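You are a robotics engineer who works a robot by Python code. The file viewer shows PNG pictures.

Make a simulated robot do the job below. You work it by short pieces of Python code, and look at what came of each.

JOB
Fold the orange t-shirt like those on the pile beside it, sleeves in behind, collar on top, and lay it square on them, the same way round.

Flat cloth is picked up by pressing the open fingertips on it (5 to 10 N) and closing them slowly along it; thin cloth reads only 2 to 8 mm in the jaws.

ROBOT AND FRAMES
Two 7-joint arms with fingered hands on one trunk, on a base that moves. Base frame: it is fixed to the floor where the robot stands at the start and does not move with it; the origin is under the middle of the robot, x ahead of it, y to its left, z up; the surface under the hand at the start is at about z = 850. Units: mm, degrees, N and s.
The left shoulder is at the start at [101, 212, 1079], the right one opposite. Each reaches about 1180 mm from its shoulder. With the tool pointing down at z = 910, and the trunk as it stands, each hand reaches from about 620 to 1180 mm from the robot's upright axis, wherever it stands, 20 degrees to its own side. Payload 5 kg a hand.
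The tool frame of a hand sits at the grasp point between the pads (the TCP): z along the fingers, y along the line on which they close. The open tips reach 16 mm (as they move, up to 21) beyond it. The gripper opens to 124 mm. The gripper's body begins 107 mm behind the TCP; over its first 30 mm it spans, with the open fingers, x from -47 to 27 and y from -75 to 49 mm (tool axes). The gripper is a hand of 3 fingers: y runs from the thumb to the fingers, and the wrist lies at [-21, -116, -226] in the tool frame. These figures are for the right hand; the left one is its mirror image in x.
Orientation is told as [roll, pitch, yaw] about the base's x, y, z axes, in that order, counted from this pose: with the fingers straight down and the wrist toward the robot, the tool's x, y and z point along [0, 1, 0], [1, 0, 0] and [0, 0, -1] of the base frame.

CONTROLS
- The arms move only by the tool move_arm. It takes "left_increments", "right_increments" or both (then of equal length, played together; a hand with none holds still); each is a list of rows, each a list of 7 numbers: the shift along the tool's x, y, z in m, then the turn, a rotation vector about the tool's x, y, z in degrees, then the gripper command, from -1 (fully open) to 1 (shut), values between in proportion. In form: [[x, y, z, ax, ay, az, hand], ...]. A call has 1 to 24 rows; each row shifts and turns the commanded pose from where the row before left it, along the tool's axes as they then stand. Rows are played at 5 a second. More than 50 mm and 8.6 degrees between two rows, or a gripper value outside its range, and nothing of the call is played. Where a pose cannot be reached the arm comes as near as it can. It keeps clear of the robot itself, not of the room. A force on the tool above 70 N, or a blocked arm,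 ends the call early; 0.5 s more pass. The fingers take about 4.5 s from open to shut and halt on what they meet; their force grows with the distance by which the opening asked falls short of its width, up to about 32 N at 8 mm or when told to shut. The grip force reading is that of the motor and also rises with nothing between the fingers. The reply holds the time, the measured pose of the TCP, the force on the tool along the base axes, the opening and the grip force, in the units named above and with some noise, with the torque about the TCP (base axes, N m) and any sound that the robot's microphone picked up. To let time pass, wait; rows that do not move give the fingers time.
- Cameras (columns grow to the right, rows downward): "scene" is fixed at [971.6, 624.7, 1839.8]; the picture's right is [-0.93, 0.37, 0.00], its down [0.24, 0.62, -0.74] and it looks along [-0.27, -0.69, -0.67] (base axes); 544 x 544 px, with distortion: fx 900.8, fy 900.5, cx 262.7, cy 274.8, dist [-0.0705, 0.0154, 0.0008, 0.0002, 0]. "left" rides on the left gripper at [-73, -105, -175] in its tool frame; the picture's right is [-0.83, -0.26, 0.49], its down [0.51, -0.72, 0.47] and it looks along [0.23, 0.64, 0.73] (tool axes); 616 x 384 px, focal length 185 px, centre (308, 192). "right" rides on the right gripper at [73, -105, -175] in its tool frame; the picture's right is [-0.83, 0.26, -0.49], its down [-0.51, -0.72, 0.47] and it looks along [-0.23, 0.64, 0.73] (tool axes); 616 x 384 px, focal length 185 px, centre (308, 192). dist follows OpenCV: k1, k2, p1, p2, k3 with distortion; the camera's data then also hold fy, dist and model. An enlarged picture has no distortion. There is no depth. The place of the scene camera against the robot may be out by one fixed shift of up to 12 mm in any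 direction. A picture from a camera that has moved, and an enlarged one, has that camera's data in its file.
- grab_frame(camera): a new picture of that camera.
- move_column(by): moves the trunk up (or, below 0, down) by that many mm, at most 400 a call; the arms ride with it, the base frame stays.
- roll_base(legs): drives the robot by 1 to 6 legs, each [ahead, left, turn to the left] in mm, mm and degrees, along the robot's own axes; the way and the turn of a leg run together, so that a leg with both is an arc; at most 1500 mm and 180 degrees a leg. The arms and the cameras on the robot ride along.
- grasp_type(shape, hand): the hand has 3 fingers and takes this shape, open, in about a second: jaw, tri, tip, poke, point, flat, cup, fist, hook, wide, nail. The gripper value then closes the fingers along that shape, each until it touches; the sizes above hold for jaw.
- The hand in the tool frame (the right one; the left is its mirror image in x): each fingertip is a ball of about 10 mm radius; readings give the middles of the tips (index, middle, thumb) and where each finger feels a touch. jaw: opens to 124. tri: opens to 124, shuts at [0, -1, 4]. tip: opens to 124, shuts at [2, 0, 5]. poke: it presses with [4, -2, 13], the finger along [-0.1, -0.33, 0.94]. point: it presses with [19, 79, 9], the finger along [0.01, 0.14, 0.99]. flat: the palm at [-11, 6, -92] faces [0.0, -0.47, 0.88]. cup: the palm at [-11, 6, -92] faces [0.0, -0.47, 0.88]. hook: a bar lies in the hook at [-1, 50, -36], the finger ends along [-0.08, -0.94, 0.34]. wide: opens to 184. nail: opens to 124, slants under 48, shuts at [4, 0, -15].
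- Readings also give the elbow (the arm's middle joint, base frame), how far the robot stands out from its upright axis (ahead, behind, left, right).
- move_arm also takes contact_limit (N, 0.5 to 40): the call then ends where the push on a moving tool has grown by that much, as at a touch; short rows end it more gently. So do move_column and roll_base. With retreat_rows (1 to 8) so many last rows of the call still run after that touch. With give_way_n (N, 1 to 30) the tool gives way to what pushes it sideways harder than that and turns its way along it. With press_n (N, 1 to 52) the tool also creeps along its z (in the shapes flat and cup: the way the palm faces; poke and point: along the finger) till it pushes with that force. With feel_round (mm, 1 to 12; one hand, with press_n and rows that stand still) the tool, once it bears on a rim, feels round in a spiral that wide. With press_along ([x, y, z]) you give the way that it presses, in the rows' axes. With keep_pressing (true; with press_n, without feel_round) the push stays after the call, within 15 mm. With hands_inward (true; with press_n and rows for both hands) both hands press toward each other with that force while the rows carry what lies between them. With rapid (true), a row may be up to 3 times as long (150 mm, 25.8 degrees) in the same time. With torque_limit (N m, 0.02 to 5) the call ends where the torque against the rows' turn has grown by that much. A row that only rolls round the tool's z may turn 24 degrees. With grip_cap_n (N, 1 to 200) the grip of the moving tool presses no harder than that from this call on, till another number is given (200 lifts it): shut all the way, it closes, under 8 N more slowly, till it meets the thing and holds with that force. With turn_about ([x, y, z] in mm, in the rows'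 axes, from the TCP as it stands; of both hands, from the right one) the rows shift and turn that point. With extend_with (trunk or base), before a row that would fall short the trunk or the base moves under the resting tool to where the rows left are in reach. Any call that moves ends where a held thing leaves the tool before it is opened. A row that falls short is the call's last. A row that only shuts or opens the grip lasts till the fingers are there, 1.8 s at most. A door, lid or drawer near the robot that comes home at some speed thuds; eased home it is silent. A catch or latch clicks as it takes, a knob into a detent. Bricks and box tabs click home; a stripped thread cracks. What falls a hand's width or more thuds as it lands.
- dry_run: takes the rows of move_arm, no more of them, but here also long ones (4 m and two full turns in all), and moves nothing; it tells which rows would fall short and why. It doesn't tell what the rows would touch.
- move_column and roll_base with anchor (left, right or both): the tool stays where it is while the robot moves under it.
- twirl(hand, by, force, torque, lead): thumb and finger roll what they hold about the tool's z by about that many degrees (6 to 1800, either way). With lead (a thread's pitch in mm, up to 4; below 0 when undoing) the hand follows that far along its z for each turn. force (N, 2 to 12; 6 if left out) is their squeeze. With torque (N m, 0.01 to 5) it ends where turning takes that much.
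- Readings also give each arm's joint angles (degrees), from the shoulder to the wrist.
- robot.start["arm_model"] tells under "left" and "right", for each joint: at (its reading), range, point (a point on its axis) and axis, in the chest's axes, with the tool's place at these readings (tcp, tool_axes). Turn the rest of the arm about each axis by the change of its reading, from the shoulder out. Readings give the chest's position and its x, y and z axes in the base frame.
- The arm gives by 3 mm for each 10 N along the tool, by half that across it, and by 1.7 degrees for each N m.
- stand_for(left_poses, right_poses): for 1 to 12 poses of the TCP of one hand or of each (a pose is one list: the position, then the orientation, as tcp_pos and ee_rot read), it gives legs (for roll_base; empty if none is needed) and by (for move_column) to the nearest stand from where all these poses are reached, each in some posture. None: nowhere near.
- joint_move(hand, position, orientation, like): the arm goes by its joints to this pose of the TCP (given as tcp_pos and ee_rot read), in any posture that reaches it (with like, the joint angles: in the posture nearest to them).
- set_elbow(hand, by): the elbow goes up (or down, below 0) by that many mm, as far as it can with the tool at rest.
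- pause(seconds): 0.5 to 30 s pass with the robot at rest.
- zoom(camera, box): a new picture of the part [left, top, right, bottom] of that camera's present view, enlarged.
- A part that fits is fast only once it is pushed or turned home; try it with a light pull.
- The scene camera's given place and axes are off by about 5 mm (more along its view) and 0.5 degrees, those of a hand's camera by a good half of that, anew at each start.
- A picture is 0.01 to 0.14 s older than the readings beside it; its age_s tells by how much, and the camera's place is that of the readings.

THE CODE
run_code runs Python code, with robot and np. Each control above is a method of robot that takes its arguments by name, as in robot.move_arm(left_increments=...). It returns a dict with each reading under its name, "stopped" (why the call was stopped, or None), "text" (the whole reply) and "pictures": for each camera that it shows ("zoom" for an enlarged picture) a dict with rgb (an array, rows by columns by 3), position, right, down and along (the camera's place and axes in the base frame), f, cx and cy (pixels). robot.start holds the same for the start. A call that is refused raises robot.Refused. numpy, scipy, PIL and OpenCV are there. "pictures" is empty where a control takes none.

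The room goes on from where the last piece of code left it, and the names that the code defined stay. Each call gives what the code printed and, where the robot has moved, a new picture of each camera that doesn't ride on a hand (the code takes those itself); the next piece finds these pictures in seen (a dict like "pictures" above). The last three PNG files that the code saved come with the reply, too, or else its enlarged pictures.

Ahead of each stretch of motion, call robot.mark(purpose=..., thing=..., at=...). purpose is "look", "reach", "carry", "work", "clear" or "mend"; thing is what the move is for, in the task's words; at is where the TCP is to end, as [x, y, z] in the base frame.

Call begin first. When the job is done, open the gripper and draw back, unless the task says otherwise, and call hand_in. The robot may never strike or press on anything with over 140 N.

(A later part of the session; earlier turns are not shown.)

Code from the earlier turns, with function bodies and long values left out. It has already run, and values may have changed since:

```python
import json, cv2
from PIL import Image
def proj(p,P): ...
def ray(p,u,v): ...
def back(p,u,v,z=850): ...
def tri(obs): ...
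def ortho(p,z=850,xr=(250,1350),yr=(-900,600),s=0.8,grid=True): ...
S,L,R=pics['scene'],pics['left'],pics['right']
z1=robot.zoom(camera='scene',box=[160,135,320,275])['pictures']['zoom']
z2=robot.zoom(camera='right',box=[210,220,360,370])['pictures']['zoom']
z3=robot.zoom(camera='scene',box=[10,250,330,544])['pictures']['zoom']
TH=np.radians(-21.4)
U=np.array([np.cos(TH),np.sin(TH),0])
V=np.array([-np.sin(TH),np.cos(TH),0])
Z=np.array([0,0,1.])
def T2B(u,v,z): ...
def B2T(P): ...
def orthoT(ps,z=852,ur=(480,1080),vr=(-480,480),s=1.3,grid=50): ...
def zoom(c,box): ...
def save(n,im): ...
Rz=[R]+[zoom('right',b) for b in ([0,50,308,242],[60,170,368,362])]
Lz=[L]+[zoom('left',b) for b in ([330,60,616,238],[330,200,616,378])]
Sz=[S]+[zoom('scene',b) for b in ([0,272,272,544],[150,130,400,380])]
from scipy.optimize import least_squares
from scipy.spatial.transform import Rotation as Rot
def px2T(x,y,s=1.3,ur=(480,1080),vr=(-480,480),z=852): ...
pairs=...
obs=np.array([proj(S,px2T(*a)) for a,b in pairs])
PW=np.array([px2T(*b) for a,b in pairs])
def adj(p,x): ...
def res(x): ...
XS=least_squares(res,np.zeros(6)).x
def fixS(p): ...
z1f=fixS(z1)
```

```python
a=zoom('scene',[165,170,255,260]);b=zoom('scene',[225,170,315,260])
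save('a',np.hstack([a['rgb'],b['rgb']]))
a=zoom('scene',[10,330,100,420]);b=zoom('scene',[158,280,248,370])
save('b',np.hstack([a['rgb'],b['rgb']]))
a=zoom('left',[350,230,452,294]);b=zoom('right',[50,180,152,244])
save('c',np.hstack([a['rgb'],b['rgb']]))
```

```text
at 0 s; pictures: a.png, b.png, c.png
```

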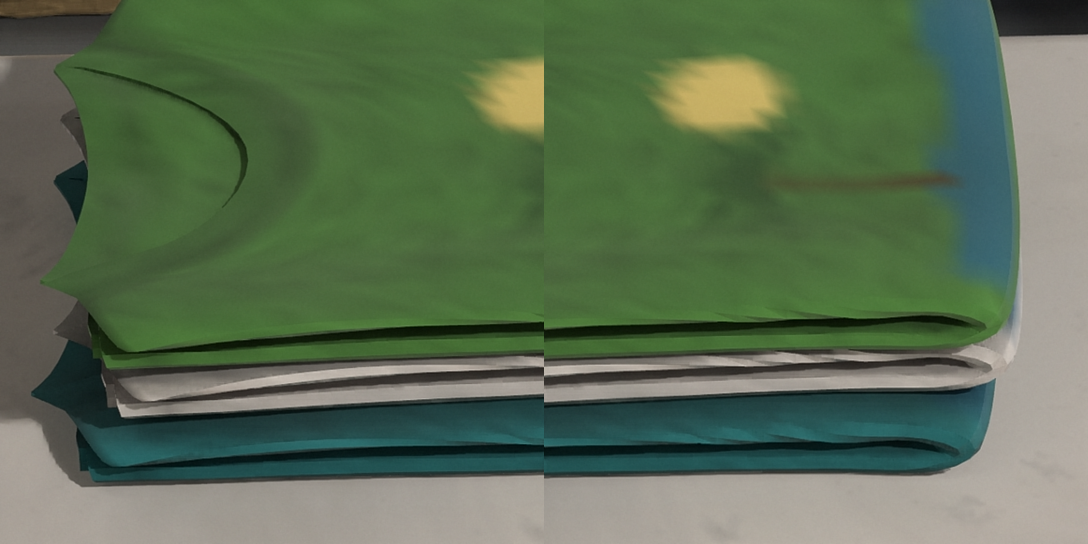

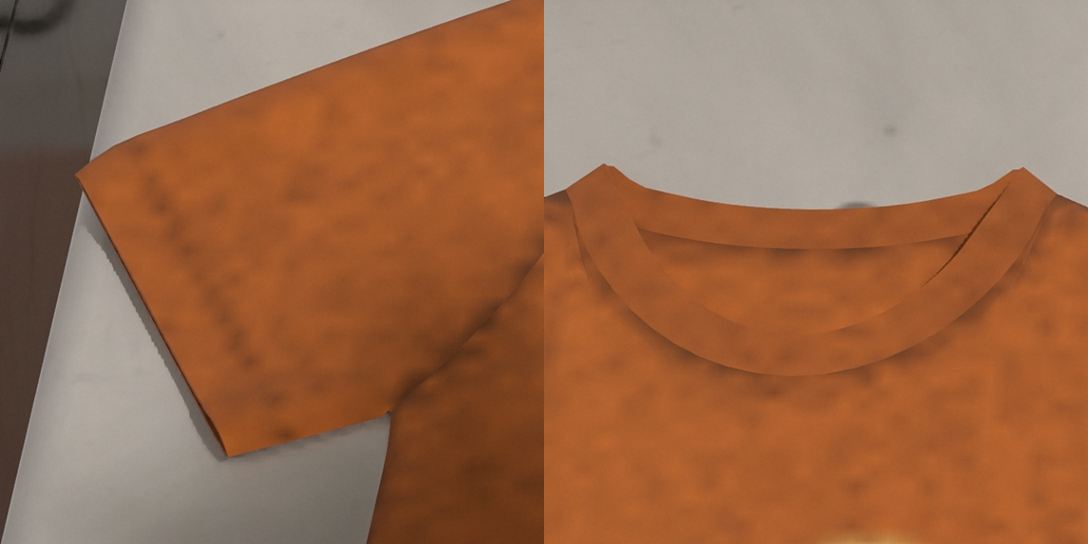

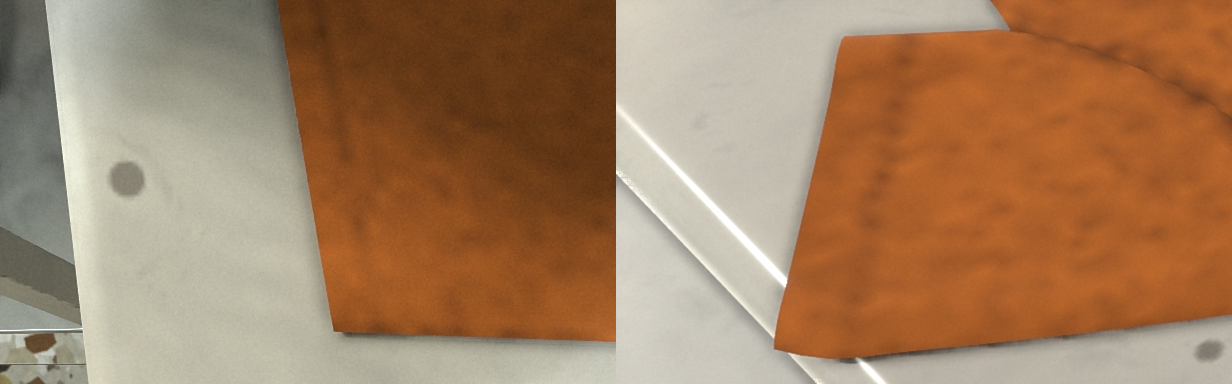

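```python
AM=robot.start['arm_model']
R0=np.array([[0,1,0],[1,0,0],[0,0,-1.]]).T
def rpy2R(e): return Rot.from_euler('xyz',e,degrees=True).as_matrix()@R0
def R2rpy(Rm): return Rot.from_matrix(Rm@R0.T).as_euler('xyz',degrees=True)
def fk(h,q):
    m=AM[h]; Rm=np.eye(3); t=np.zeros(3); pts=[]
    for i in range(7):
        a=np.array(m['axis'][i]);a=a/np.linalg.norm(a);p=np.array(m['point'][i])
        pts.append(Rm@p+t)
        Ri=Rot.from_rotvec(a*np.radians(q[i]-m['at'][i])).as_matrix()
        t=t+Rm@(p-Ri@p); Rm=Rm@Ri
    return Rm@np.array(m['tcp'])+t, Rm@np.array(m['tool_axes']).T, np.array(pts)
CH0=np.array(robot.start['chest position']);CA0=np.array(robot.start['chest axes']).T
def chest(base,dz=0):  # base = (u,v,heading rel table)
    Rb=Rot.from_euler('z',base[2]+np.degrees(TH),degrees=True).as_matrix()
    return T2B(base[0],base[1],dz)+Rb@CH0, Rb@CA0
def ik(h,P,Rm,base,q0=None,dz=0):
    c,A=chest(base,dz); p=A.T@(P-c); Rc=A.T@Rm
    rg=np.array(AM[h]['range']); q0=np.array(AM[h]['at'] if q0 is None else q0,float); mid=rg.mean(1); hw=(rg[:,1]-rg[:,0])/2
    def f(q):
        x,Rq,_=fk(h,q); return np.r_[x-p,300*Rot.from_matrix(Rq@Rc.T).as_rotvec(),1.5*((q-mid)/hw)**3]
    s=least_squares(f,np.clip(q0,rg[:,0]+3,rg[:,1]-3),bounds=(rg[:,0]+2,rg[:,1]-2),max_nfev=60)
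    e=np.linalg.norm(f(s.x)[:6]); marg=np.minimum(s.x-rg[:,0],rg[:,1]-s.x).min()
    el=B2T(c+A@fk(h,s.x)[2][3])
    return s.x,e,marg,el
def RT(yaw=0,tilt=0,roll=0):
    # yaw relative to the table; tilt>0: fingers point forward (tool z toward the finger side); roll about the closing line
    return Rot.from_euler('z',yaw+np.degrees(TH),degrees=True).as_matrix()@Rot.from_euler('y',-tilt,degrees=True).as_matrix()@Rot.from_euler('x',roll,degrees=True).as_matrix()@R0
for h in('left','right'):
    for lat in (-250,0,250):
        out=[]
        for yaw in (-120,-90,-60,-30,0,30,60,90,120):
            q,e,m,el=ik(h,T2B(780,lat,865),RT(yaw),(0,0,0))
            out.append(f'{yaw}:{"ok%d"%m if e<2 else "x%d"%e}')
        print(h,lat,out)
print('floor thing',B2T(back(L,245,300,0)),B2T(back(L,190,292,0)))
print('steel corner',[(B2T(X).round(),e) for X,e in [tri([(L,328,272),(R,18,52)])]])
Sf=fixS(S)
print('shelf post',B2T(back(R,365,338,850)),B2T(back(R,365,338,600)),B2T(back(Sf,138,180,600)),B2T(back(Sf,138,180,700)))
print('bucket',[(B2T(X).round(),e) for X,e in [tri([(Sf,140,180),(R,362,345)])]])
```

```text
left -250 ['-120:ok22', '-90:ok29', '-60:ok33', '-30:ok31', '0:ok26', '30:ok18', '60:ok9', '90:ok2', '120:x33']
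left 0 ['-120:ok27', '-90:ok40', '-60:ok44', '-30:ok36', '0:ok30', '30:ok19', '60:ok13', '90:ok10', '120:ok2']
left 250 ['-120:ok19', '-90:ok33', '-60:ok45', '-30:ok36', '0:ok30', '30:ok23', '60:ok12', '90:ok7', '120:ok4']
right -250 ['-120:x12', '-90:ok2', '-60:ok7', '-30:ok15', '0:ok21', '30:ok24', '60:ok24', '90:ok19', '120:ok12']
right 0 ['-120:x170', '-90:x139', '-60:x103', '-30:x58', '0:x13', '30:ok3', '60:ok3', '90:x2', '120:x45']
right 250 ['-120:x346', '-90:x319', '-60:x288', '-30:x246', '0:x204', '30:x172', '60:x160', '90:x174', '120:x207']
floor thing [ 563.35605067 1679.65081921    0.        ] [ 593.7955834  2486.30838738    0.        ]
steel corner [(array([659., 560., 820.]), [0.9, 0.9])]
shelf post [ 810.59874773 -581.90334038  850.        ] [ 931.23574582 -784.54050984  600.        ] [ 983.0508991  -758.28650986  600.        ] [ 959.16672757 -620.96949633  700.        ]
bucket [(array([ 984., -903.,  474.]), [26.6, 26.6])]
at 0 s; pictures: none, as the robot has not moved
```

```python
print(fk('right',AM['left']['at'])[0],AM['left']['tcp'],fk('right',AM['left']['at'])[1].T.round(2))
print(fk('left',AM['right']['at'])[0],AM['right']['tcp'])
def ik(h,P,Rm,base,q0=None,dz=0):
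    c,A=chest(base,dz); p=A.T@(P-c); Rc=A.T@Rm
    rg=np.array(AM[h]['range']); q0=np.array(AM['left']['at'] if q0 is None else q0,float); mid=rg.mean(1); hw=(rg[:,1]-rg[:,0])/2
    def f(q):
        x,Rq,_=fk(h,q); return np.r_[x-p,300*Rot.from_matrix(Rq@Rc.T).as_rotvec(),1.5*((q-mid)/hw)**3]
    s=least_squares(f,np.clip(q0,rg[:,0]+3,rg[:,1]-3),bounds=(rg[:,0]+2,rg[:,1]-2),max_nfev=150)
    e=np.linalg.norm(f(s.x)[:6]); marg=np.minimum(s.x-rg[:,0],rg[:,1]-s.x).min()
    el=B2T(c+A@fk(h,s.x)[2][3])
    return s.x,e,marg,el
for lat in (-250,0,250):
    for yaw in (-90,-45,0,45,90):
        q,e,m,el=ik('right',T2B(780,lat,865),RT(yaw),(0,0,0))
        print(lat,yaw,q.round(),round(e),round(m),el.round())
```

```text
[ 537.87919723 -179.21739834  439.19271251] [537.8, 179.3, 439.3] [[ 0.01  1.    0.  ]
 [ 0.81 -0.01  0.59]
 [ 0.59 -0.   -0.81]]
[344.93035408 451.79686471 350.8682492 ] [345.0, -451.9, 350.8]
-250 -90 [ 144.   37. -113.   97.   82. -107.  145.] 0 8 [ 489. -472. 1188.]
-250 -45 [131.  49. -94. 111.  57. -98. 104.] 0 17 [ 438. -552. 1103.]
-250 0 [113.  58. -72. 113.  56. -77.  55.] 0 31 [ 376. -601. 1024.]
-250 45 [105.  58. -60. 103.  84. -66.  -4.] 0 41 [ 365. -603.  994.]
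-250 90 [111.  52. -65.  87. 110. -82. -57.] 0 33 [ 416. -566. 1005.]
0 -90 [ 146.    9. -117.   83.   99. -105.  156.] 0 10 [ 556. -255. 1224.]
0 -45 [ 139.   21. -104.  100.   69.  -99.  123.] 0 16 [ 551. -348. 1172.]
0 0 [124.  33. -86. 109.  53. -84.  77.] 0 31 [ 522. -440. 1064.]
0 45 [113.  37. -70. 104.  69. -69.  20.] 0 40 [ 496. -470.  993.]
0 90 [112.  32. -67.  89.  99. -75. -37.] 0 40 [ 514. -437.  988.]
250 -90 [ 138.  -21. -111.   46.   98. -113.  151.] 0 2 [ 529.   -9. 1151.]
250 -45 [ 137.   -9. -103.   72.   74. -101.  123.] 0 14 [ 561. -104. 1158.]
250 0 [128.   4. -90.  87.  55. -86.  85.] 0 27 [ 580. -206. 1091.]
250 45 [118.  10. -77.  88.  62. -69.  33.] 0 33 [ 574. -261. 1015.]
250 90 [116.   7. -72.  73.  92. -69. -28.] 0 30 [ 574. -236. 1004.]
at 0 s; pictures: none, as the robot has not moved
```

```python
zr=zoom('right',[290,290,440,384]); zs=fixS(zoom('scene',[90,0,330,240]))
save('a',zr['rgb']);save('b',zs['rgb'])
```

```text
at 0 s; pictures: a.png, b.png
```

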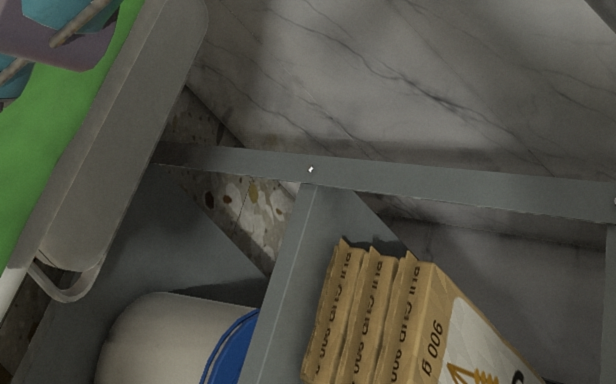

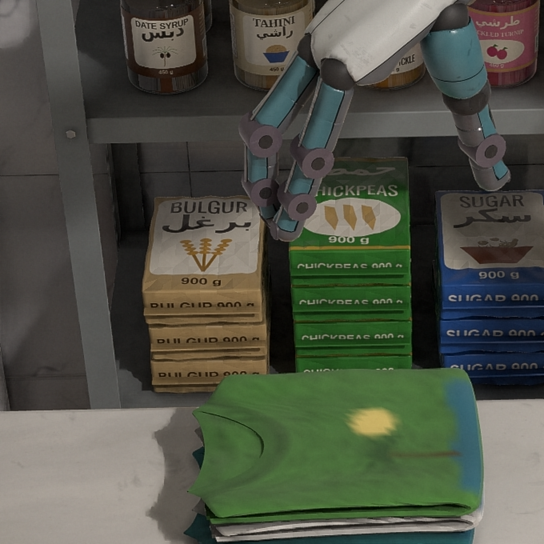

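```python
for n,o in [('bolt',[(zs,71,133),(zr,615,200)]),('bulgur corner',[(zs,144,288),(zr,433,263)])]:
    X,e=tri(o);print(n,B2T(X).round(),e)
```

```text
bolt [1006. -853.  863.] [1.8, 1.8]
bulgur corner [ 956. -900.  654.] [1.5, 1.5]
at 0 s; pictures: none, as the robot has not moved
```

```python
from scipy.spatial.transform import Slerp
ST={'r':robot.start}
def cur(h,r=None):
    r=r or ST['r']; return np.array(r[h+'_tcp_pos'],float),rpy2R(r[h+'_ee_rot'])
CMD={h:cur(h) for h in('left','right')}; GR={'left':-1.,'right':-1.}
def G(gap): return float(np.clip(1-2*gap/124,-1,1))
def rows_from(p,Rm,poses):
    rows=[]
    for P,Rn,g in poses:
        rows.append([*(Rm.T@(P-p)/1000),*np.degrees(Rot.from_matrix(Rm.T@Rn).as_rotvec()),float(g)]);p,Rm=P,Rn
    return [[float(x) for x in r] for r in rows]
def seg(a,b,n,g0=None,g1=None,ease=False):
    sl=Slerp([0,1],Rot.from_matrix([a[1],b[1]]));out=[]
    for i in range(1,n+1):
        t=i/n; s=(t*0.4+0.6*(3*t*t-2*t**3)) if ease else t
        out.append((a[0]+(b[0]-a[0])*s,sl(s).as_matrix(),g1 if g0 is None else g0+(g1-g0)*t))
    return out
def show(r):
    print('t',r.get('t'),'stopped:',r['stopped'])
    for h in('left','right'):
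        p,Rm=cur(h,r); e=Rot.from_matrix(Rot.from_euler('z',-TH).as_matrix()@Rm@R0.T).as_euler('xyz',degrees=True)
        F=B2T(r[h+'_force'])
        print(' ',h,'uvz',B2T(p).round(1),'rpy',e.round(1),'F',F.round(1),'gap',r[h+'_finger_gap'],'gf',r[h+'_finger_force'],'q',np.round(r[h+'_joint angles']).astype(int),'el',B2T(r[h+'_elbow']).round())
def go(Lp=None,Rp=None,dry=False,sync=False,**kw):
    a={}
    if Lp: a['left_increments']=rows_from(*CMD['left'],Lp)
    if Rp: a['right_increments']=rows_from(*CMD['right'],Rp)
    if dry:
        r=robot.dry_run(**a);print(r['text']);return r
    r=robot.move_arm(**a,**kw);ST['r']=r
    for h,ps in(('left',Lp),('right',Rp)):
        if ps:
            GR[h]=ps[-1][2]
            CMD[h]=cur(h,r) if (sync or r['stopped']) else ps[-1][:2]
    show(r);return r
PL=np.array([704.5,353]);PR=np.array([697,-22])
tl=(T2B(*PL,905),RT(-1));tr=(T2B(*PR,905),RT(-1))
Lp=seg(CMD['left'],tl,12,G(52),G(52),True);Rp=seg(CMD['right'],tr,12,G(52),G(52),True)
go(Lp,Rp,dry=True)
for h,t in(('left',tl),('right',tr)):
    for q0 in (None,AM[h]['at']):
        q,e,m,el=ik(h,*t,(0,0,21.4),q0);print(h,q.round(),round(e),round(m),el.round())
```

```text
every row is in reach
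left fingertips at the last pose, as now bent (base frame): [[847.0, 36.0, 901.0], [857.0, 59.0, 900.0], [718.0, 99.0, 903.0]]
right fingertips at the last pose, as now bent (base frame): [[710.0, -294.0, 901.0], [701.0, -317.0, 900.0], [574.0, -247.0, 903.0]]
left [118.  43. -73. 109.  63. -75.  43.] 0 35 [ 253.  649. 1035.]
left [118.  43. -73. 109.  63. -75.  43.] 0 35 [ 253.  649. 1035.]
right [125.  67. -80. 134.  58. -95.  85.] 0 10 [ 530. -478. 1078.]
right [ -8. 120.  45. 134.  65. -74.  96.] 0 10 [ 504. -462. 1247.]
at 0 s; pictures: scene
```

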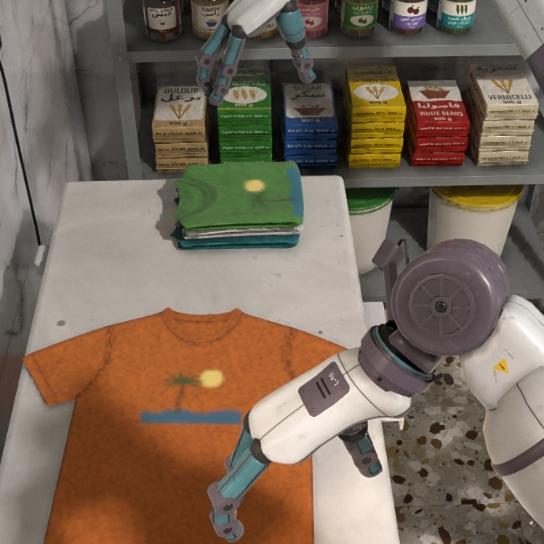

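```python
keys=[('left',704,353,862,0,0),('right',697,-22,862,0,0),('left',650,353,1260,0,0),('right',650,-22,1260,0,0),
('left',950,353,900,0,30),('right',950,-22,900,0,30),('left',680,353,870,0,35),('right',680,-22,870,0,35),
('left',845,160,865,-108,0),('right',715,160,865,-72,0),('left',835,130,865,-78,0),('right',725,190,865,-42,0),
('left',715,160,865,72,0),('right',845,160,865,108,0),
('left',860,-230,1160,-15,0),('right',860,-360,1160,21,0),('left',640,-240,925,-15,45),('right',640,-370,925,21,45)]
for base,dz in (((0,0,21.4),0),((-100,60,0),0),((-150,100,-10),0),((-150,60,0),0),((-120,60,0),100)):
    o=[]
    for h,u,v,z,yw,tl_ in keys:
        q,e,m,el=ik(h,T2B(u,v,z),RT(yw,tl_),base,dz=dz);o.append(f'{m:.0f}' if e<2 else f'x{e:.0f}')
    print(base,dz,o,'last elbow',el.round())
```

```text
(0, 0, 21.4) 0 ['34', '10', '19', '2', '47', '33', '16', 'x46', '21', '9', '32', '12', '14', '35', 'x33', '21', '11', '8'] last elbow [   5. -610. 1066.]
(-100, 60, 0) 0 ['35', '33', '14', '14', '62', '48', '17', '17', '19', '11', '38', '17', '12', '8', 'x7', '29', '24', '26'] last elbow [  15. -631. 1081.]
(-150, 100, -10) 0 ['37', '38', '11', '19', '65', '34', '18', '29', '17', '11', '37', '17', '11', 'x63', 'x22', 'x20', '30', '40'] last elbow [  -2. -568.  912.]
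(-150, 60, 0) 0 ['42', '35', '16', '16', '55', '43', '24', '24', 'x21', '11', '35', '19', '13', 'x38', 'x38', '29', '26', '32'] last elbow [   7. -626. 1035.]
(-120, 60, 0) 100 ['40', '38', '21', '19', '58', '45', '24', '24', '8', '13', '41', '20', '15', 'x19', '3', '35', '26', '32'] last elbow [   5. -615. 1056.]
at 0 s; pictures: none, as the robot has not moved
```

```python
robot.mark(purpose='reach',thing='orange t-shirt',at=[float(x) for x in T2B(*PR,905)])
r=robot.roll_base(legs=[[-76,62,-21.4]]);ST['r']=r;show(r);print(r['robot x, y, heading'])
def baseT(r=None):
    x,y,h=(r or ST['r'])['robot x, y, heading'];t=B2T([x,y,0]);return (t[0],t[1],h-np.degrees(TH))
print(baseT())
CMD={h:cur(h) for h in('left','right')}
q,e,m,el=ik('right',T2B(*PR,960),RT(-1),baseT());print(q.round(),e,m,el)
```

```text
t 2.0 stopped: None
  left uvz [ 693.8  217.1 1124. ] rpy [ 0.1  0.4 -0.3] F [-0.4  0.  -0.1] gap 123.9 gf 0.2 q [135  46 -66 104  71 -97  53] el [ 374.  572. 1143.]
  right uvz [ 479.8 -411.9 1167.4] rpy [ 0.1  0.2 -0.7] F [-0.3 -0.  -0.2] gap 123.9 gf 0.0 q [ 55 110  10 117 104 -74  30] el [ -14. -612. 1253.]
[-65.4, 74.5, -21.9]
(np.float64(-88.07437079056201), np.float64(45.500716586078035), np.float64(-0.5))
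[130.  38. -81. 109.  62. -87.  70.] 0.003552186615698088 28.2736374087617 [ 403.76641415 -440.46448166 1110.21922771]
at 2 s; pictures: scene
```

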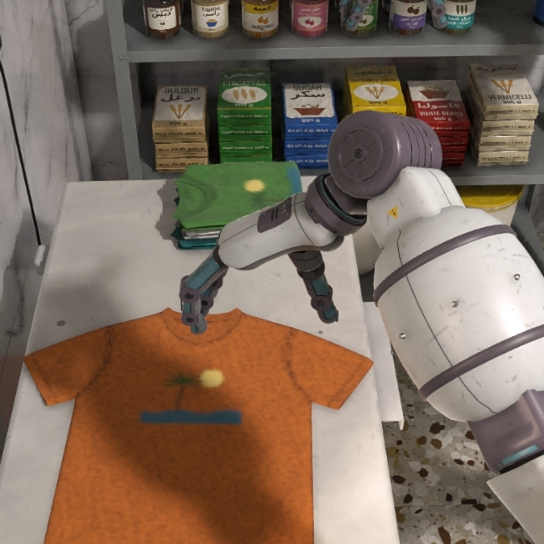

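```python
def grab(c):
    p=robot.grab_frame(camera=c)['pictures'][c]
    return fixS(p) if c=='scene' else p
S1=grab('scene');R1=grab('right');pileS=fixS(zoom('scene',[160,135,320,275]))
pileR=zoom('right',[100,120,400,310])
robot.mark(purpose='reach',thing='orange t-shirt, shoulder and hem on the near fold line',at=[float(x) for x in T2B(*PR,900)])
r=robot.joint_move(hand='right',position=[float(x) for x in T2B(690,-70,1030)],orientation=[float(x) for x in R2rpy(RT(-1))],like=[128,42,-80,110,62,-87,68]);ST['r']=r;show(r)
CMD={h:cur(h) for h in('left','right')}
tl=(T2B(*PL,905),RT(-1));tr=(T2B(*PR,905),RT(-1))
r=go(seg(CMD['left'],tl,12,G(52),G(52),True),seg(CMD['right'],tr,12,G(52),G(52),True))
print(r['left_fingertips'],r['right_fingertips'])
Lp_,Rp_=grab('left'),grab('right')
save('a',orthoT(Lp_,z=855,ur=(560,900),vr=(0,440),s=2.2,grid=20));save('b',orthoT(Rp_,z=855,ur=(560,900),vr=(-120,320),s=2.2,grid=20))
save('c',np.hstack([R1['rgb'],pileR['rgb']]))
```

```text
t 7.1 stopped: None
  left uvz [ 694.6  217.5 1123.1] rpy [ 0.1  0.4 -0.3] F [0.1 0.2 0. ] gap 123.9 gf 0.1 q [135  46 -66 104  71 -97  53] el [ 374.  572. 1143.]
  right uvz [ 689.9  -70.3 1030.2] rpy [ 0.   0.  -1.1] F [-0.   0.1 -0.3] gap 123.9 gf 0.0 q [131  42 -73 109  66 -92  63] el [ 386. -466. 1118.]
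t 9.9 stopped: None
  left uvz [704.7 353.1 904.6] rpy [-0.1  0.  -1.2] F [ 0.3 -0.1  0. ] gap 51.8 gf 0.1 q [116  63 -71 110  63 -75  46] el [ 265.  668. 1046.]
  right uvz [696.9 -21.3 904.6] rpy [ 0.  0. -1.] F [ 0.3 -0.1  0. ] gap 52.1 gf 0.1 q [122  38 -78 110  55 -87  70] el [ 406. -441. 1057.]
[[-7.8, 35.4, 4.6], [15.2, 36.0, 5.7], [0.3, -36.8, 2.5]] [[8.1, 36.8, 4.2], [-14.7, 36.1, 5.6], [0.0, -37.3, 4.7]]
at 10 s; pictures: scene, a.png, b.png, c.png
```

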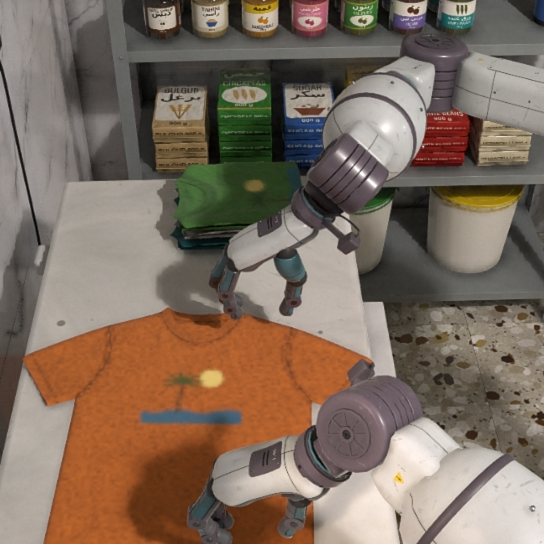

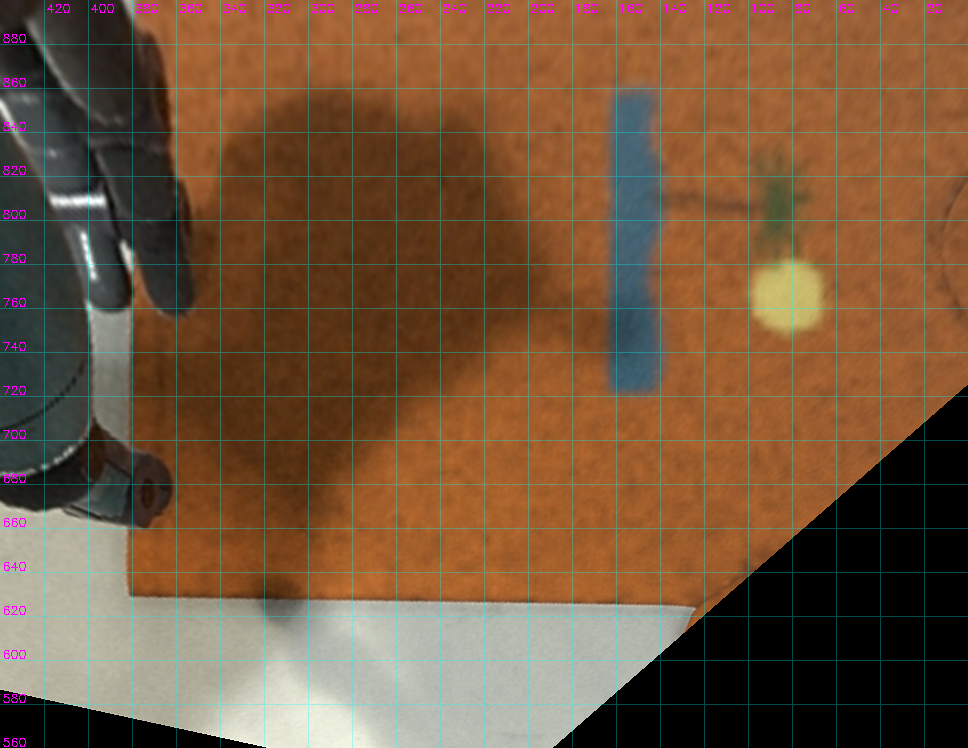

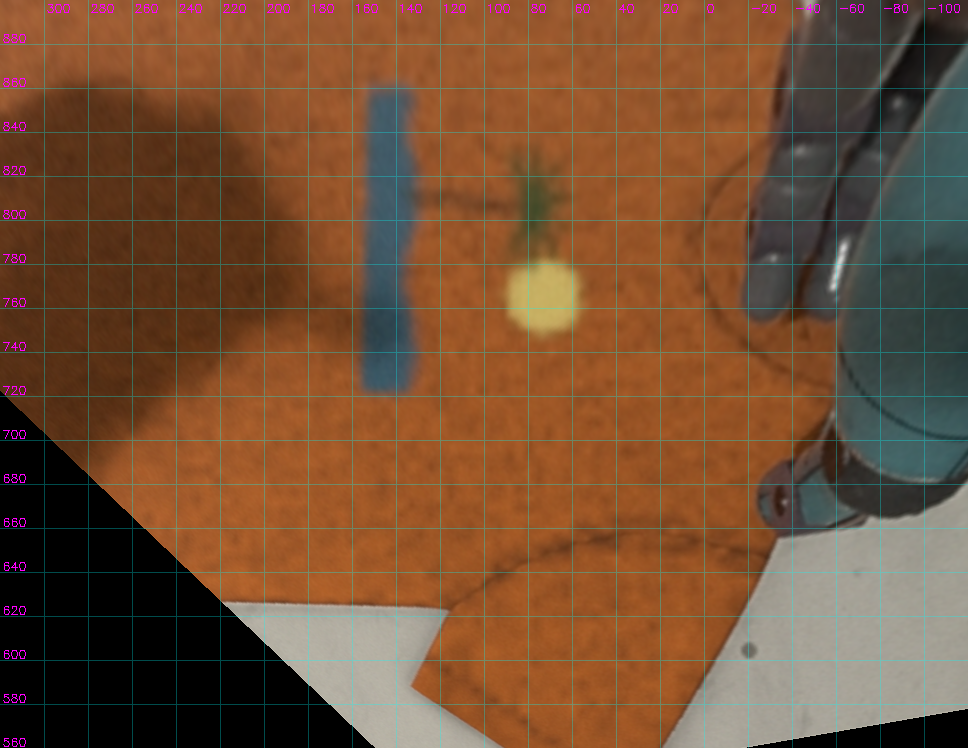

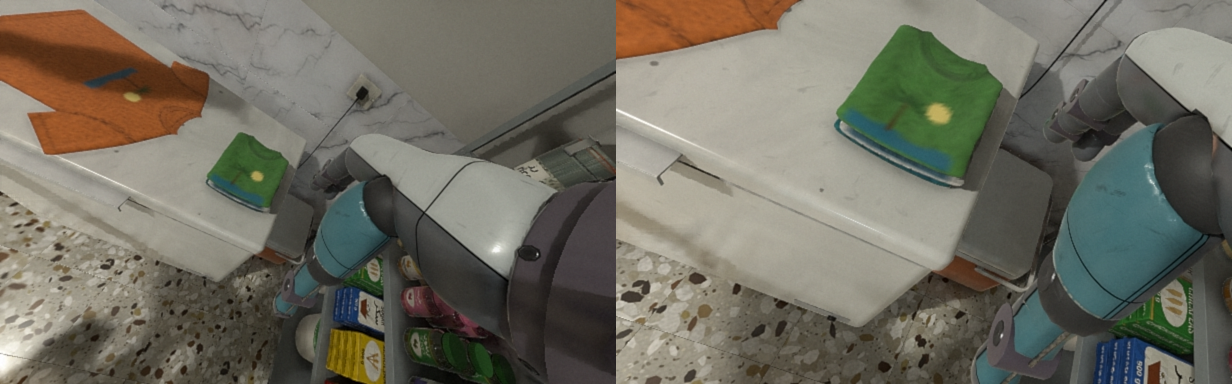

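```python
robot.mark(purpose='reach',thing='orange t-shirt, shoulder and hem on the near fold line',at=[float(x) for x in T2B(*PR,865)])
PL=np.array([704.,353]);PR=np.array([696.5,-21])
tl=(T2B(*PL,875),RT(-1,1.5));tr=(T2B(*PR,875),RT(-1,1.0))
r=go(seg(CMD['left'],tl,3,G(52),G(52),True),seg(CMD['right'],tr,3,G(52),G(52),True))
def hold(h,gs): return [(*CMD[h],g) for g in gs]
r=go(hold('left',[G(52)]*6),hold('right',[G(52)]*6),press_n=8,sync=True)
print(r['text'])
```

```text
t 11.0 stopped: None
  left uvz [704.4 352.6 874.9] rpy [-0.  -1.4 -1.3] F [0.1 0.1 0. ] gap 51.8 gf 0.1 q [114  64 -71 111  59 -72  48] el [ 257.  670. 1035.]
  right uvz [696.  -20.4 874.7] rpy [ 0.  -0.9 -1. ] F [-0.2  0.3 -0.1] gap 52.1 gf 0.1 q [121  39 -80 112  52 -85  72] el [ 403. -444. 1044.]
t 12.6 stopped: None
  left uvz [703.4 351.9 864.6] rpy [ 0.  -1.2 -1.3] F [0.6 0.  7.8] gap 51.1 gf 0.0 q [112  64 -72 111  59 -71  48] el [ 258.  669. 1031.]
  right uvz [695.8 -20.6 863.2] rpy [ 0.1 -0.6 -1. ] F [-0.   0.6  7.9] gap 52.1 gf 0.1 q [120  39 -80 111  51 -85  72] el [ 403. -444. 1037.]
t: 12.6
left_tcp_pos: [783.3, 71.0, 864.6]
left_ee_rot: [0.0, -1.2, -22.7]
left_force: [0.6, -0.2, 7.8]
left_mean force: [0.42, -0.02, 3.38]
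left_wrist_torque: [0.12, 0.28, 0.0]
left_finger_gap: 51.1
left_finger_force: 0.0
left_shape: jaw
left_fingertips: [[-7.8, 35.4, 4.6], [15.2, 36.0, 5.7], [-0.1, -35.5, 3.8]]
left_joint angles: [112.5, 64.1, -71.5, 111.2, 58.7, -70.9, 48.2]
left_elbow: [484.1, 529.0, 1030.9]
right_tcp_pos: [640.3, -273.1, 863.2]
right_ee_rot: [0.1, -0.6, -22.4]
right_force: [0.2, 0.6, 7.9]
right_mean force: [0.21, 0.15, 3.35]
right_wrist_torque: [0.09, 0.2, -0.03]
right_finger_gap: 52.1
right_finger_force: 0.1
right_shape: jaw
right_fingertips: [[8.1, 36.8, 4.2], [-14.7, 36.1, 5.6], [0.3, -36.9, 2.5]]
right_joint angles: [119.7, 38.9, -80.5, 111.3, 51.2, -84.6, 71.7]
right_elbow: [213.0, -560.0, 1036.9]
left joints allow a turn about the tool's z of: [200.0, -130.0]
right joints allow a turn about the tool's z of: [110.0, -230.0]
trunk travel left (down, up): [-267.0, 296.0]
robot x, y, heading: [-65.4, 74.6, -21.9]
stands out: [860.0, 300.0, 720.0, 570.0]
chest position: [14.7, 42.9, 1090.1]
chest axes: [[0.7454, -0.3012, -0.5947], [0.3748, 0.9271, 0.0002], [0.5513, -0.223, 0.8039]]
at 13 s; pictures: scene
```

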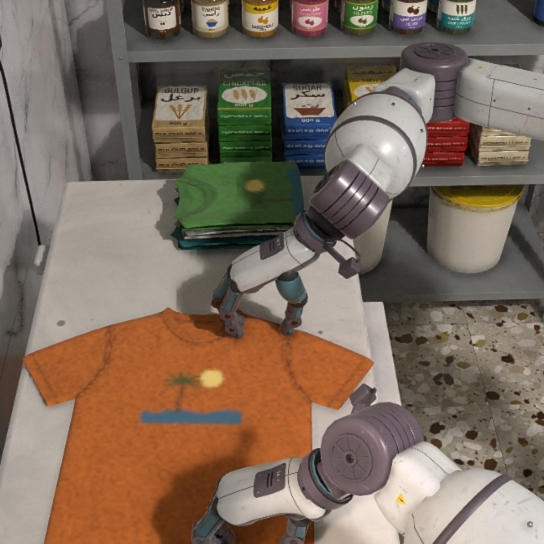

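```python
def cop(r=None):
    r=r or ST['r']
    for h in('left','right'):
        p,Rm=cur(h,r);F=Rm.T@np.array(r[h+'_force']);T=Rm.T@np.array(r[h+'_wrist_torque'])
        if abs(F[2])>1.5: print(' ',h,'cop tool x,y',round(-(T[1]*1000-14*F[0])/F[2],1),round((T[0]*1000+14*F[1])/F[2],1),'F',F.round(1))
cop()
robot.mark(purpose='work',thing='orange t-shirt: pinch up the near fold line',at=[float(x) for x in T2B(*PR,863)])
tl=(CMD['left'][0],RT(-1,-1.0));tr=(CMD['right'][0],RT(-1,-0.8))
r=go(seg(CMD['left'],tl,2,G(52),G(52))+[(*tl,G(52))]*2,seg(CMD['right'],tr,2,G(52),G(52))+[(*tr,G(52))]*2,press_n=8,sync=True);cop()
```

```text
left cop tool x,y 0.3 -40.6 F [ 0.   0.8 -7.8]
  right cop tool x,y -0.3 -27.8 F [ 0.6  0.  -7.9]
t 13.9 stopped: None
  left uvz [704.4 352.3 863.7] rpy [-0.1  0.5 -0.8] F [-0.2 -0.7  7.6] gap 52.8 gf 0.1 q [113  63 -71 110  60 -72  48] el [ 263.  667. 1031.]
  right uvz [696.  -20.4 863.1] rpy [-0.2  0.3 -1. ] F [0.4 0.5 7.1] gap 52.1 gf 0.0 q [120  38 -80 111  52 -85  71] el [ 405. -441. 1037.]
  left cop tool x,y 2.6 31.3 F [-0.8 -0.3 -7.6]
  right cop tool x,y -2.4 -15.4 F [ 0.5  0.4 -7.1]
at 14 s; pictures: scene
```

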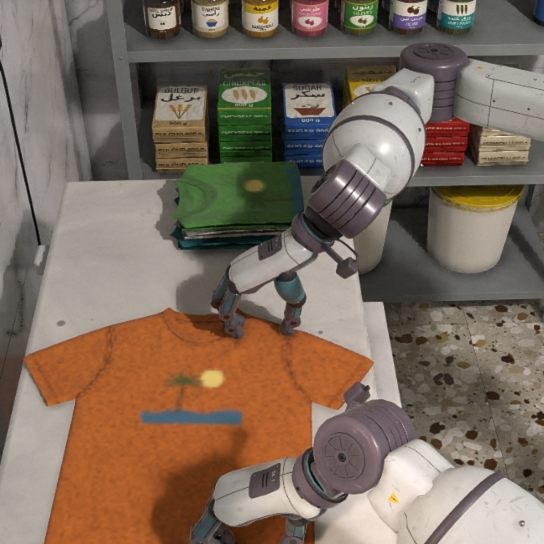

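```python
tl=(CMD['left'][0],RT(-1,0.1));tr=(CMD['right'][0],RT(-1,-1.0))
gs=list(np.linspace(G(52),1,15)[1:])+[1,1,1]
r=go([(*tl,g) for g in gs],[(*tr,g) for g in gs],press_n=8,sync=True);cop()
print(r['left_fingertips'],r['right_fingertips'])
print([l for l in r['text'].split('\n') if 'touch' in l or 'feel' in l])
a=zoom('left',[220,130,440,300]);b=zoom('right',[176,130,396,300]);save('a',np.hstack([a['rgb'],b['rgb']]))
a=zoom('scene',[190,270,330,410]);b=zoom('scene',[180,404,320,544]);save('b',np.hstack([a['rgb'],b['rgb']]))
```

```text
t 21.4 stopped: None
  left uvz [703.7 350.9 862.6] rpy [-0.1 -0.3 -0.9] F [-0.3 -1.9  8.5] gap 4.2 gf 32.0 q [112  64 -71 111  59 -72  48] el [ 261.  667. 1029.]
  right uvz [696.  -21.5 861.4] rpy [ 0.4  0.8 -1.1] F [ 0.5 -0.   7.5] gap 1.8 gf 31.9 q [119  39 -80 110  53 -85  71] el [ 403. -442. 1034.]
  left cop tool x,y -7.0 9.6 F [-2.  -0.2 -8.5]
  right cop tool x,y 4.7 0.2 F [ 0.1  0.4 -7.5]
[[-8.3, 11.7, 3.1], [16.0, 8.0, 2.3], [1.0, -4.9, 0.3]] [[18.0, 5.0, 2.6], [-15.8, 8.1, 2.7], [-0.3, -4.3, 0.2]]
[]
at 22 s; pictures: scene, a.png, b.png
```

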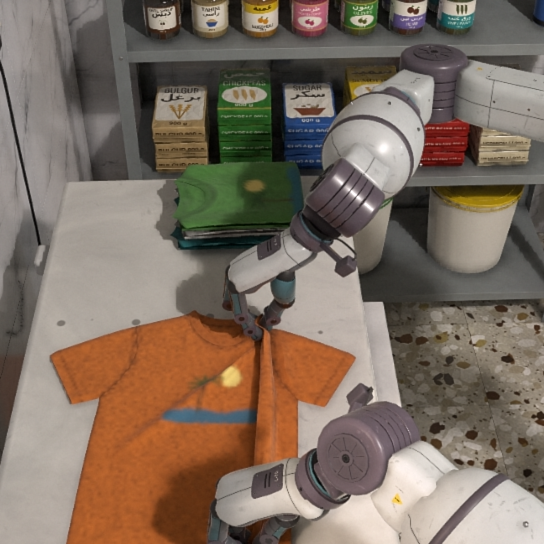

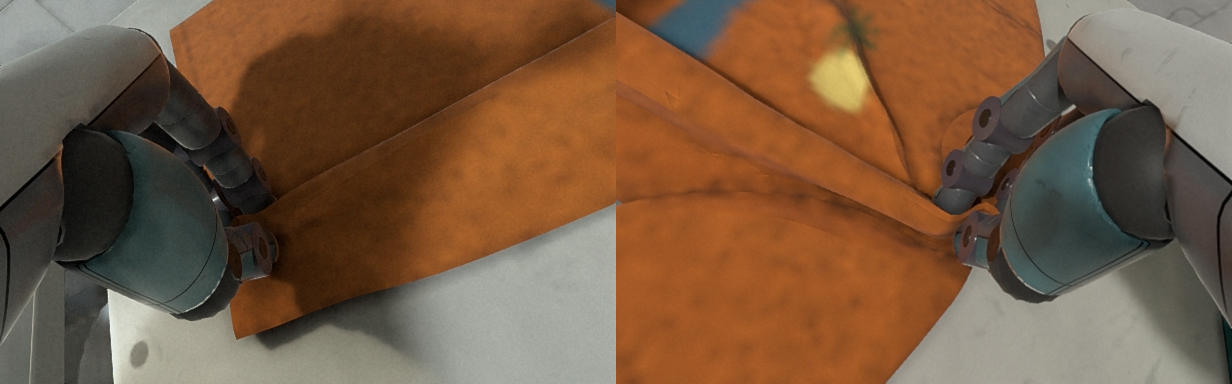

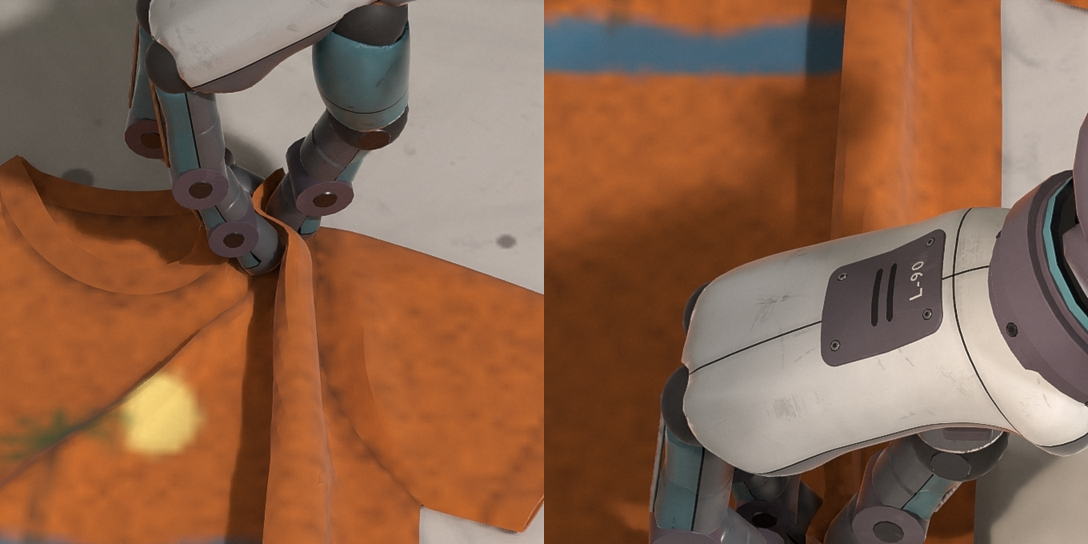

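```python
robot.mark(purpose='work',thing='orange t-shirt: lift it by the near fold line',at=[float(x) for x in T2B(700,-21,1010)])
tl=(T2B(708,352,1010),RT(-1));tr=(T2B(700,-21.5,1010),RT(-1))
r=go(seg(CMD['left'],tl,10,1,1,True),seg(CMD['right'],tr,10,1,1,True))
def look(sbox=None):
    a,b=grab('left'),grab('right');save('a',np.hstack([a['rgb'],b['rgb']]))
    if sbox: 
        s=fixS(zoom('scene',sbox));save('b',cv2.resize(s['rgb'],None,fx=1.5,fy=1.5,interpolation=cv2.INTER_CUBIC))
    else: s=None
    return a,b,s
a,b,s=look([80,200,424,544])
```

```text
t 25.0 stopped: None
  left uvz [ 709.3  352.6 1004.5] rpy [ 0.2  0.6 -0.9] F [-0.1 -0.7 -0.1] gap 3.8 gf 31.8 q [123  60 -67 106  69 -84  43] el [ 288.  653. 1077.]
  right uvz [ 700.8  -19.2 1005.6] rpy [-0.2  0.6 -1.1] F [ 0.1  1.1 -0.4] gap 0.0 gf 31.5 q [129  36 -74 107  63 -93  66] el [ 415. -426. 1106.]
at 26 s; pictures: scene, a.png, b.png
```

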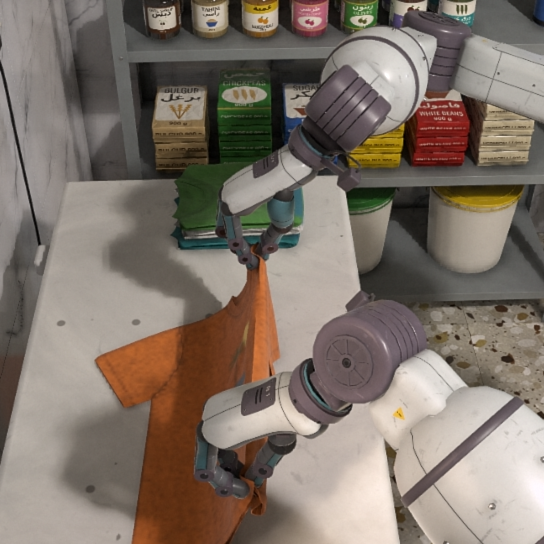

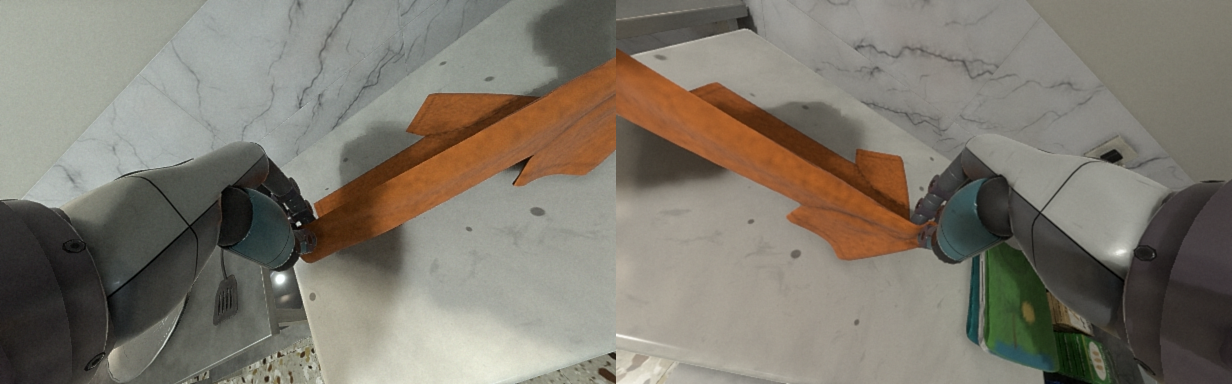

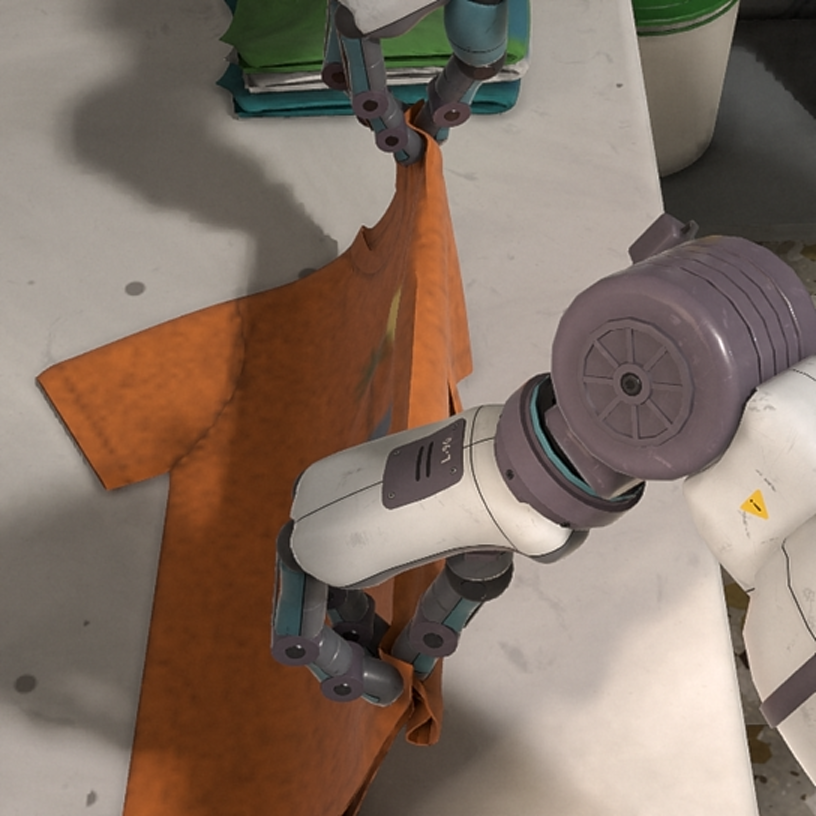

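```python
CMD={h:cur(h) for h in('left','right')}
a=zoom('scene',[200,454,290,544]);b=zoom('scene',[215,225,305,315]);save('a',np.hstack([a['rgb'],b['rgb']]))
a=zoom('left',[260,180,400,270]);b=zoom('right',[150,170,330,280]);save('b',np.hstack([a['rgb'],b['rgb']]))
```

```text
at 27 s; pictures: a.png, b.png
```

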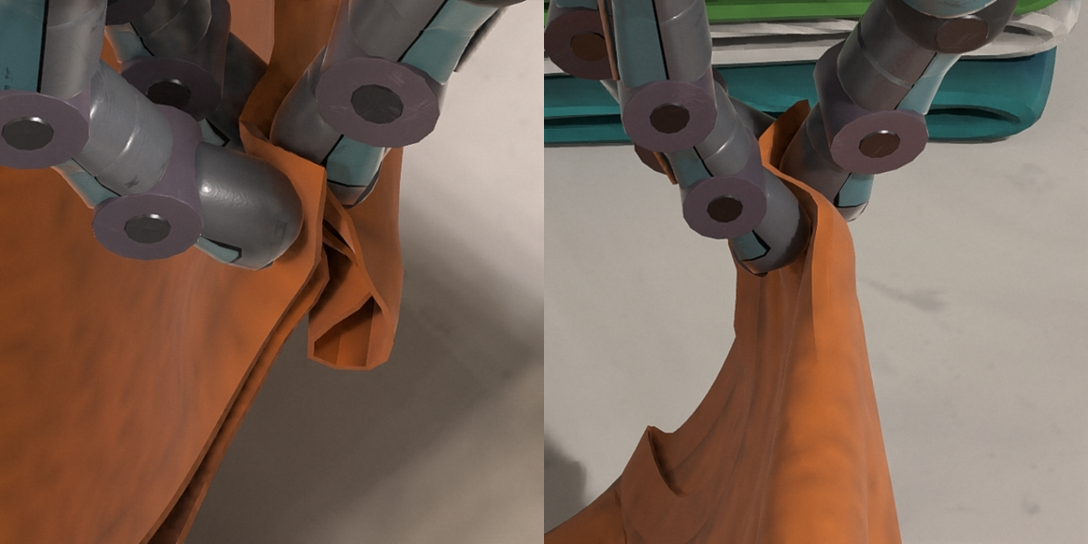

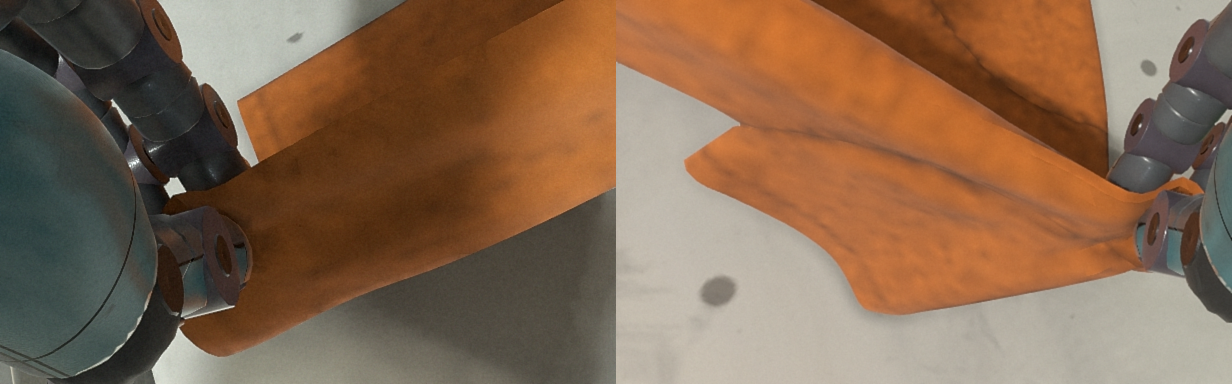

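```python
SEP=373.0
def pair(c,al,z,tilt=0,sep=None,div=0):
    sep=sep or SEP
    b=np.array([-np.sin(np.radians(al)),np.cos(np.radians(al))]);c=np.asarray(c,float)
    return (T2B(*(c+b*sep/2),z),RT(al-div,tilt)),(T2B(*(c-b*sep/2),z),RT(al+div,tilt))
AL=22;av=np.array([np.cos(np.radians(AL)),np.sin(np.radians(AL))])
C1=np.array([700,125.])   # middle of the hands at the end
for n,d,z,t in(('hang',-30,1225,0),('turn',215,1035,0),('end',0,872,30),('end-',-30,872,30)):
    l,r_=pair(C1+av*d,AL,z,t)
    for h,p in(('left',l),('right',r_)):
        q,e,m,el=ik(h,*p,baseT());print(n,h,B2T(p[0]).round(),q.round(),round(e),round(m),el.round())
l,r_=pair(C1-30*av,AL,1225)
go(seg(CMD['left'],l,14,1,1,True),seg(CMD['right'],r_,14,1,1,True),dry=True)
a,b=grab('left'),grab('right')
```

```text
hang left [ 602.  287. 1225.] [ 155.   51.  -77.  108.   80. -110.   72.] 0 5 [ 302.  606. 1239.]
hang right [ 742.  -59. 1225.] [142.  33. -66.  83.  82. -91.  28.] 0 24 [ 407. -406. 1205.]
turn left [ 829.  378. 1035.] [131.  48. -75.  85.  60. -89.  55.] 0 26 [ 363.  584. 1116.]
turn right [ 969.   33. 1035.] [130.   8. -63.  40.  66. -73.   7.] 0 31 [ 487. -205. 1123.]
end left [630. 298. 872.] [100.  59. -70. 135.  10. -98.  86.] 0 9 [266. 649. 966.]
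end right [770. -48. 872.] [ 91.  44. -53. 112.  30. -53.  42.] 0 32 [ 317. -480.  881.]
end- left [602. 287. 872.] [ 101.   59.  -73.  139.   10. -101.   88.] 0 5 [268. 649. 970.]
end- right [742. -59. 872.] [ 89.  47. -53. 116.  29. -54.  44.] 0 28 [ 298. -500.  887.]
every row is in reach
left fingertips at the last pose, as now bent (base frame): [[678.0, 40.0, 1221.0], [675.0, 63.0, 1221.0], [661.0, 49.0, 1223.0]]
right fingertips at the last pose, as now bent (base frame): [[676.0, -315.0, 1221.0], [680.0, -342.0, 1220.0], [664.0, -331.0, 1224.0]]
at 27 s; pictures: scene
```

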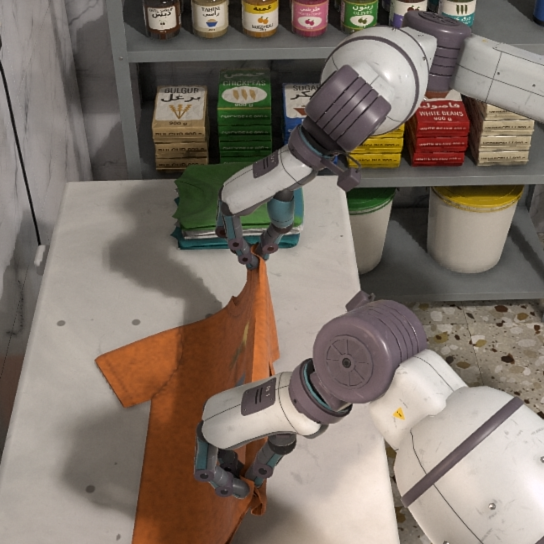

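```python
AL=15;av=np.array([np.cos(np.radians(AL)),np.sin(np.radians(AL))]);bv=np.array([-av[1],av[0]])
C1=np.array([715,135.])
def ease(t,k=0.6): return t*(1-k)+k*(3*t*t-2*t**3)
def pairpath(states,g=1):
    Ls,Rs=[],[]
    for i,s in enumerate(states):
        l,r_=pair(*s);gg=g[i] if hasattr(g,'__len__') else g
        Ls.append((*l,gg));Rs.append((*r_,gg))
    return Ls,Rs
c0=(B2T(CMD['left'][0])[:2]+B2T(CMD['right'][0])[:2])/2
c1=C1-30*av
st=[]
for i in range(1,15):
    s=ease(i/14);st.append((c0+(c1-c0)*s,-1.3+(AL+1.3)*s,1005+(1228-1005)*s,8*s))
robot.mark(purpose='work',thing='orange t-shirt: lift till the far sleeve hangs free',at=[float(x) for x in pair(*st[-1])[1][0]])
r=go(*pairpath(st))
a,b,s=look([80,40,500,460])
```

```text
t 29.8 stopped: None
  left uvz [ 637.8  308.2 1227.9] rpy [-0.2 -7.9 14.9] F [ 0.5 -0.9 -0.6] gap 3.8 gf 32.1 q [ 145   53  -66  109   70 -106   62] el [ 315.  616. 1191.]
  right uvz [ 733.3  -52.9 1227.3] rpy [ 0.  -8.3 15.1] F [-0.3  1.7 -0.7] gap 0.0 gf 32.0 q [141  36 -65  93  73 -88  39] el [ 400. -426. 1192.]
at 31 s; pictures: scene, a.png, b.png
```

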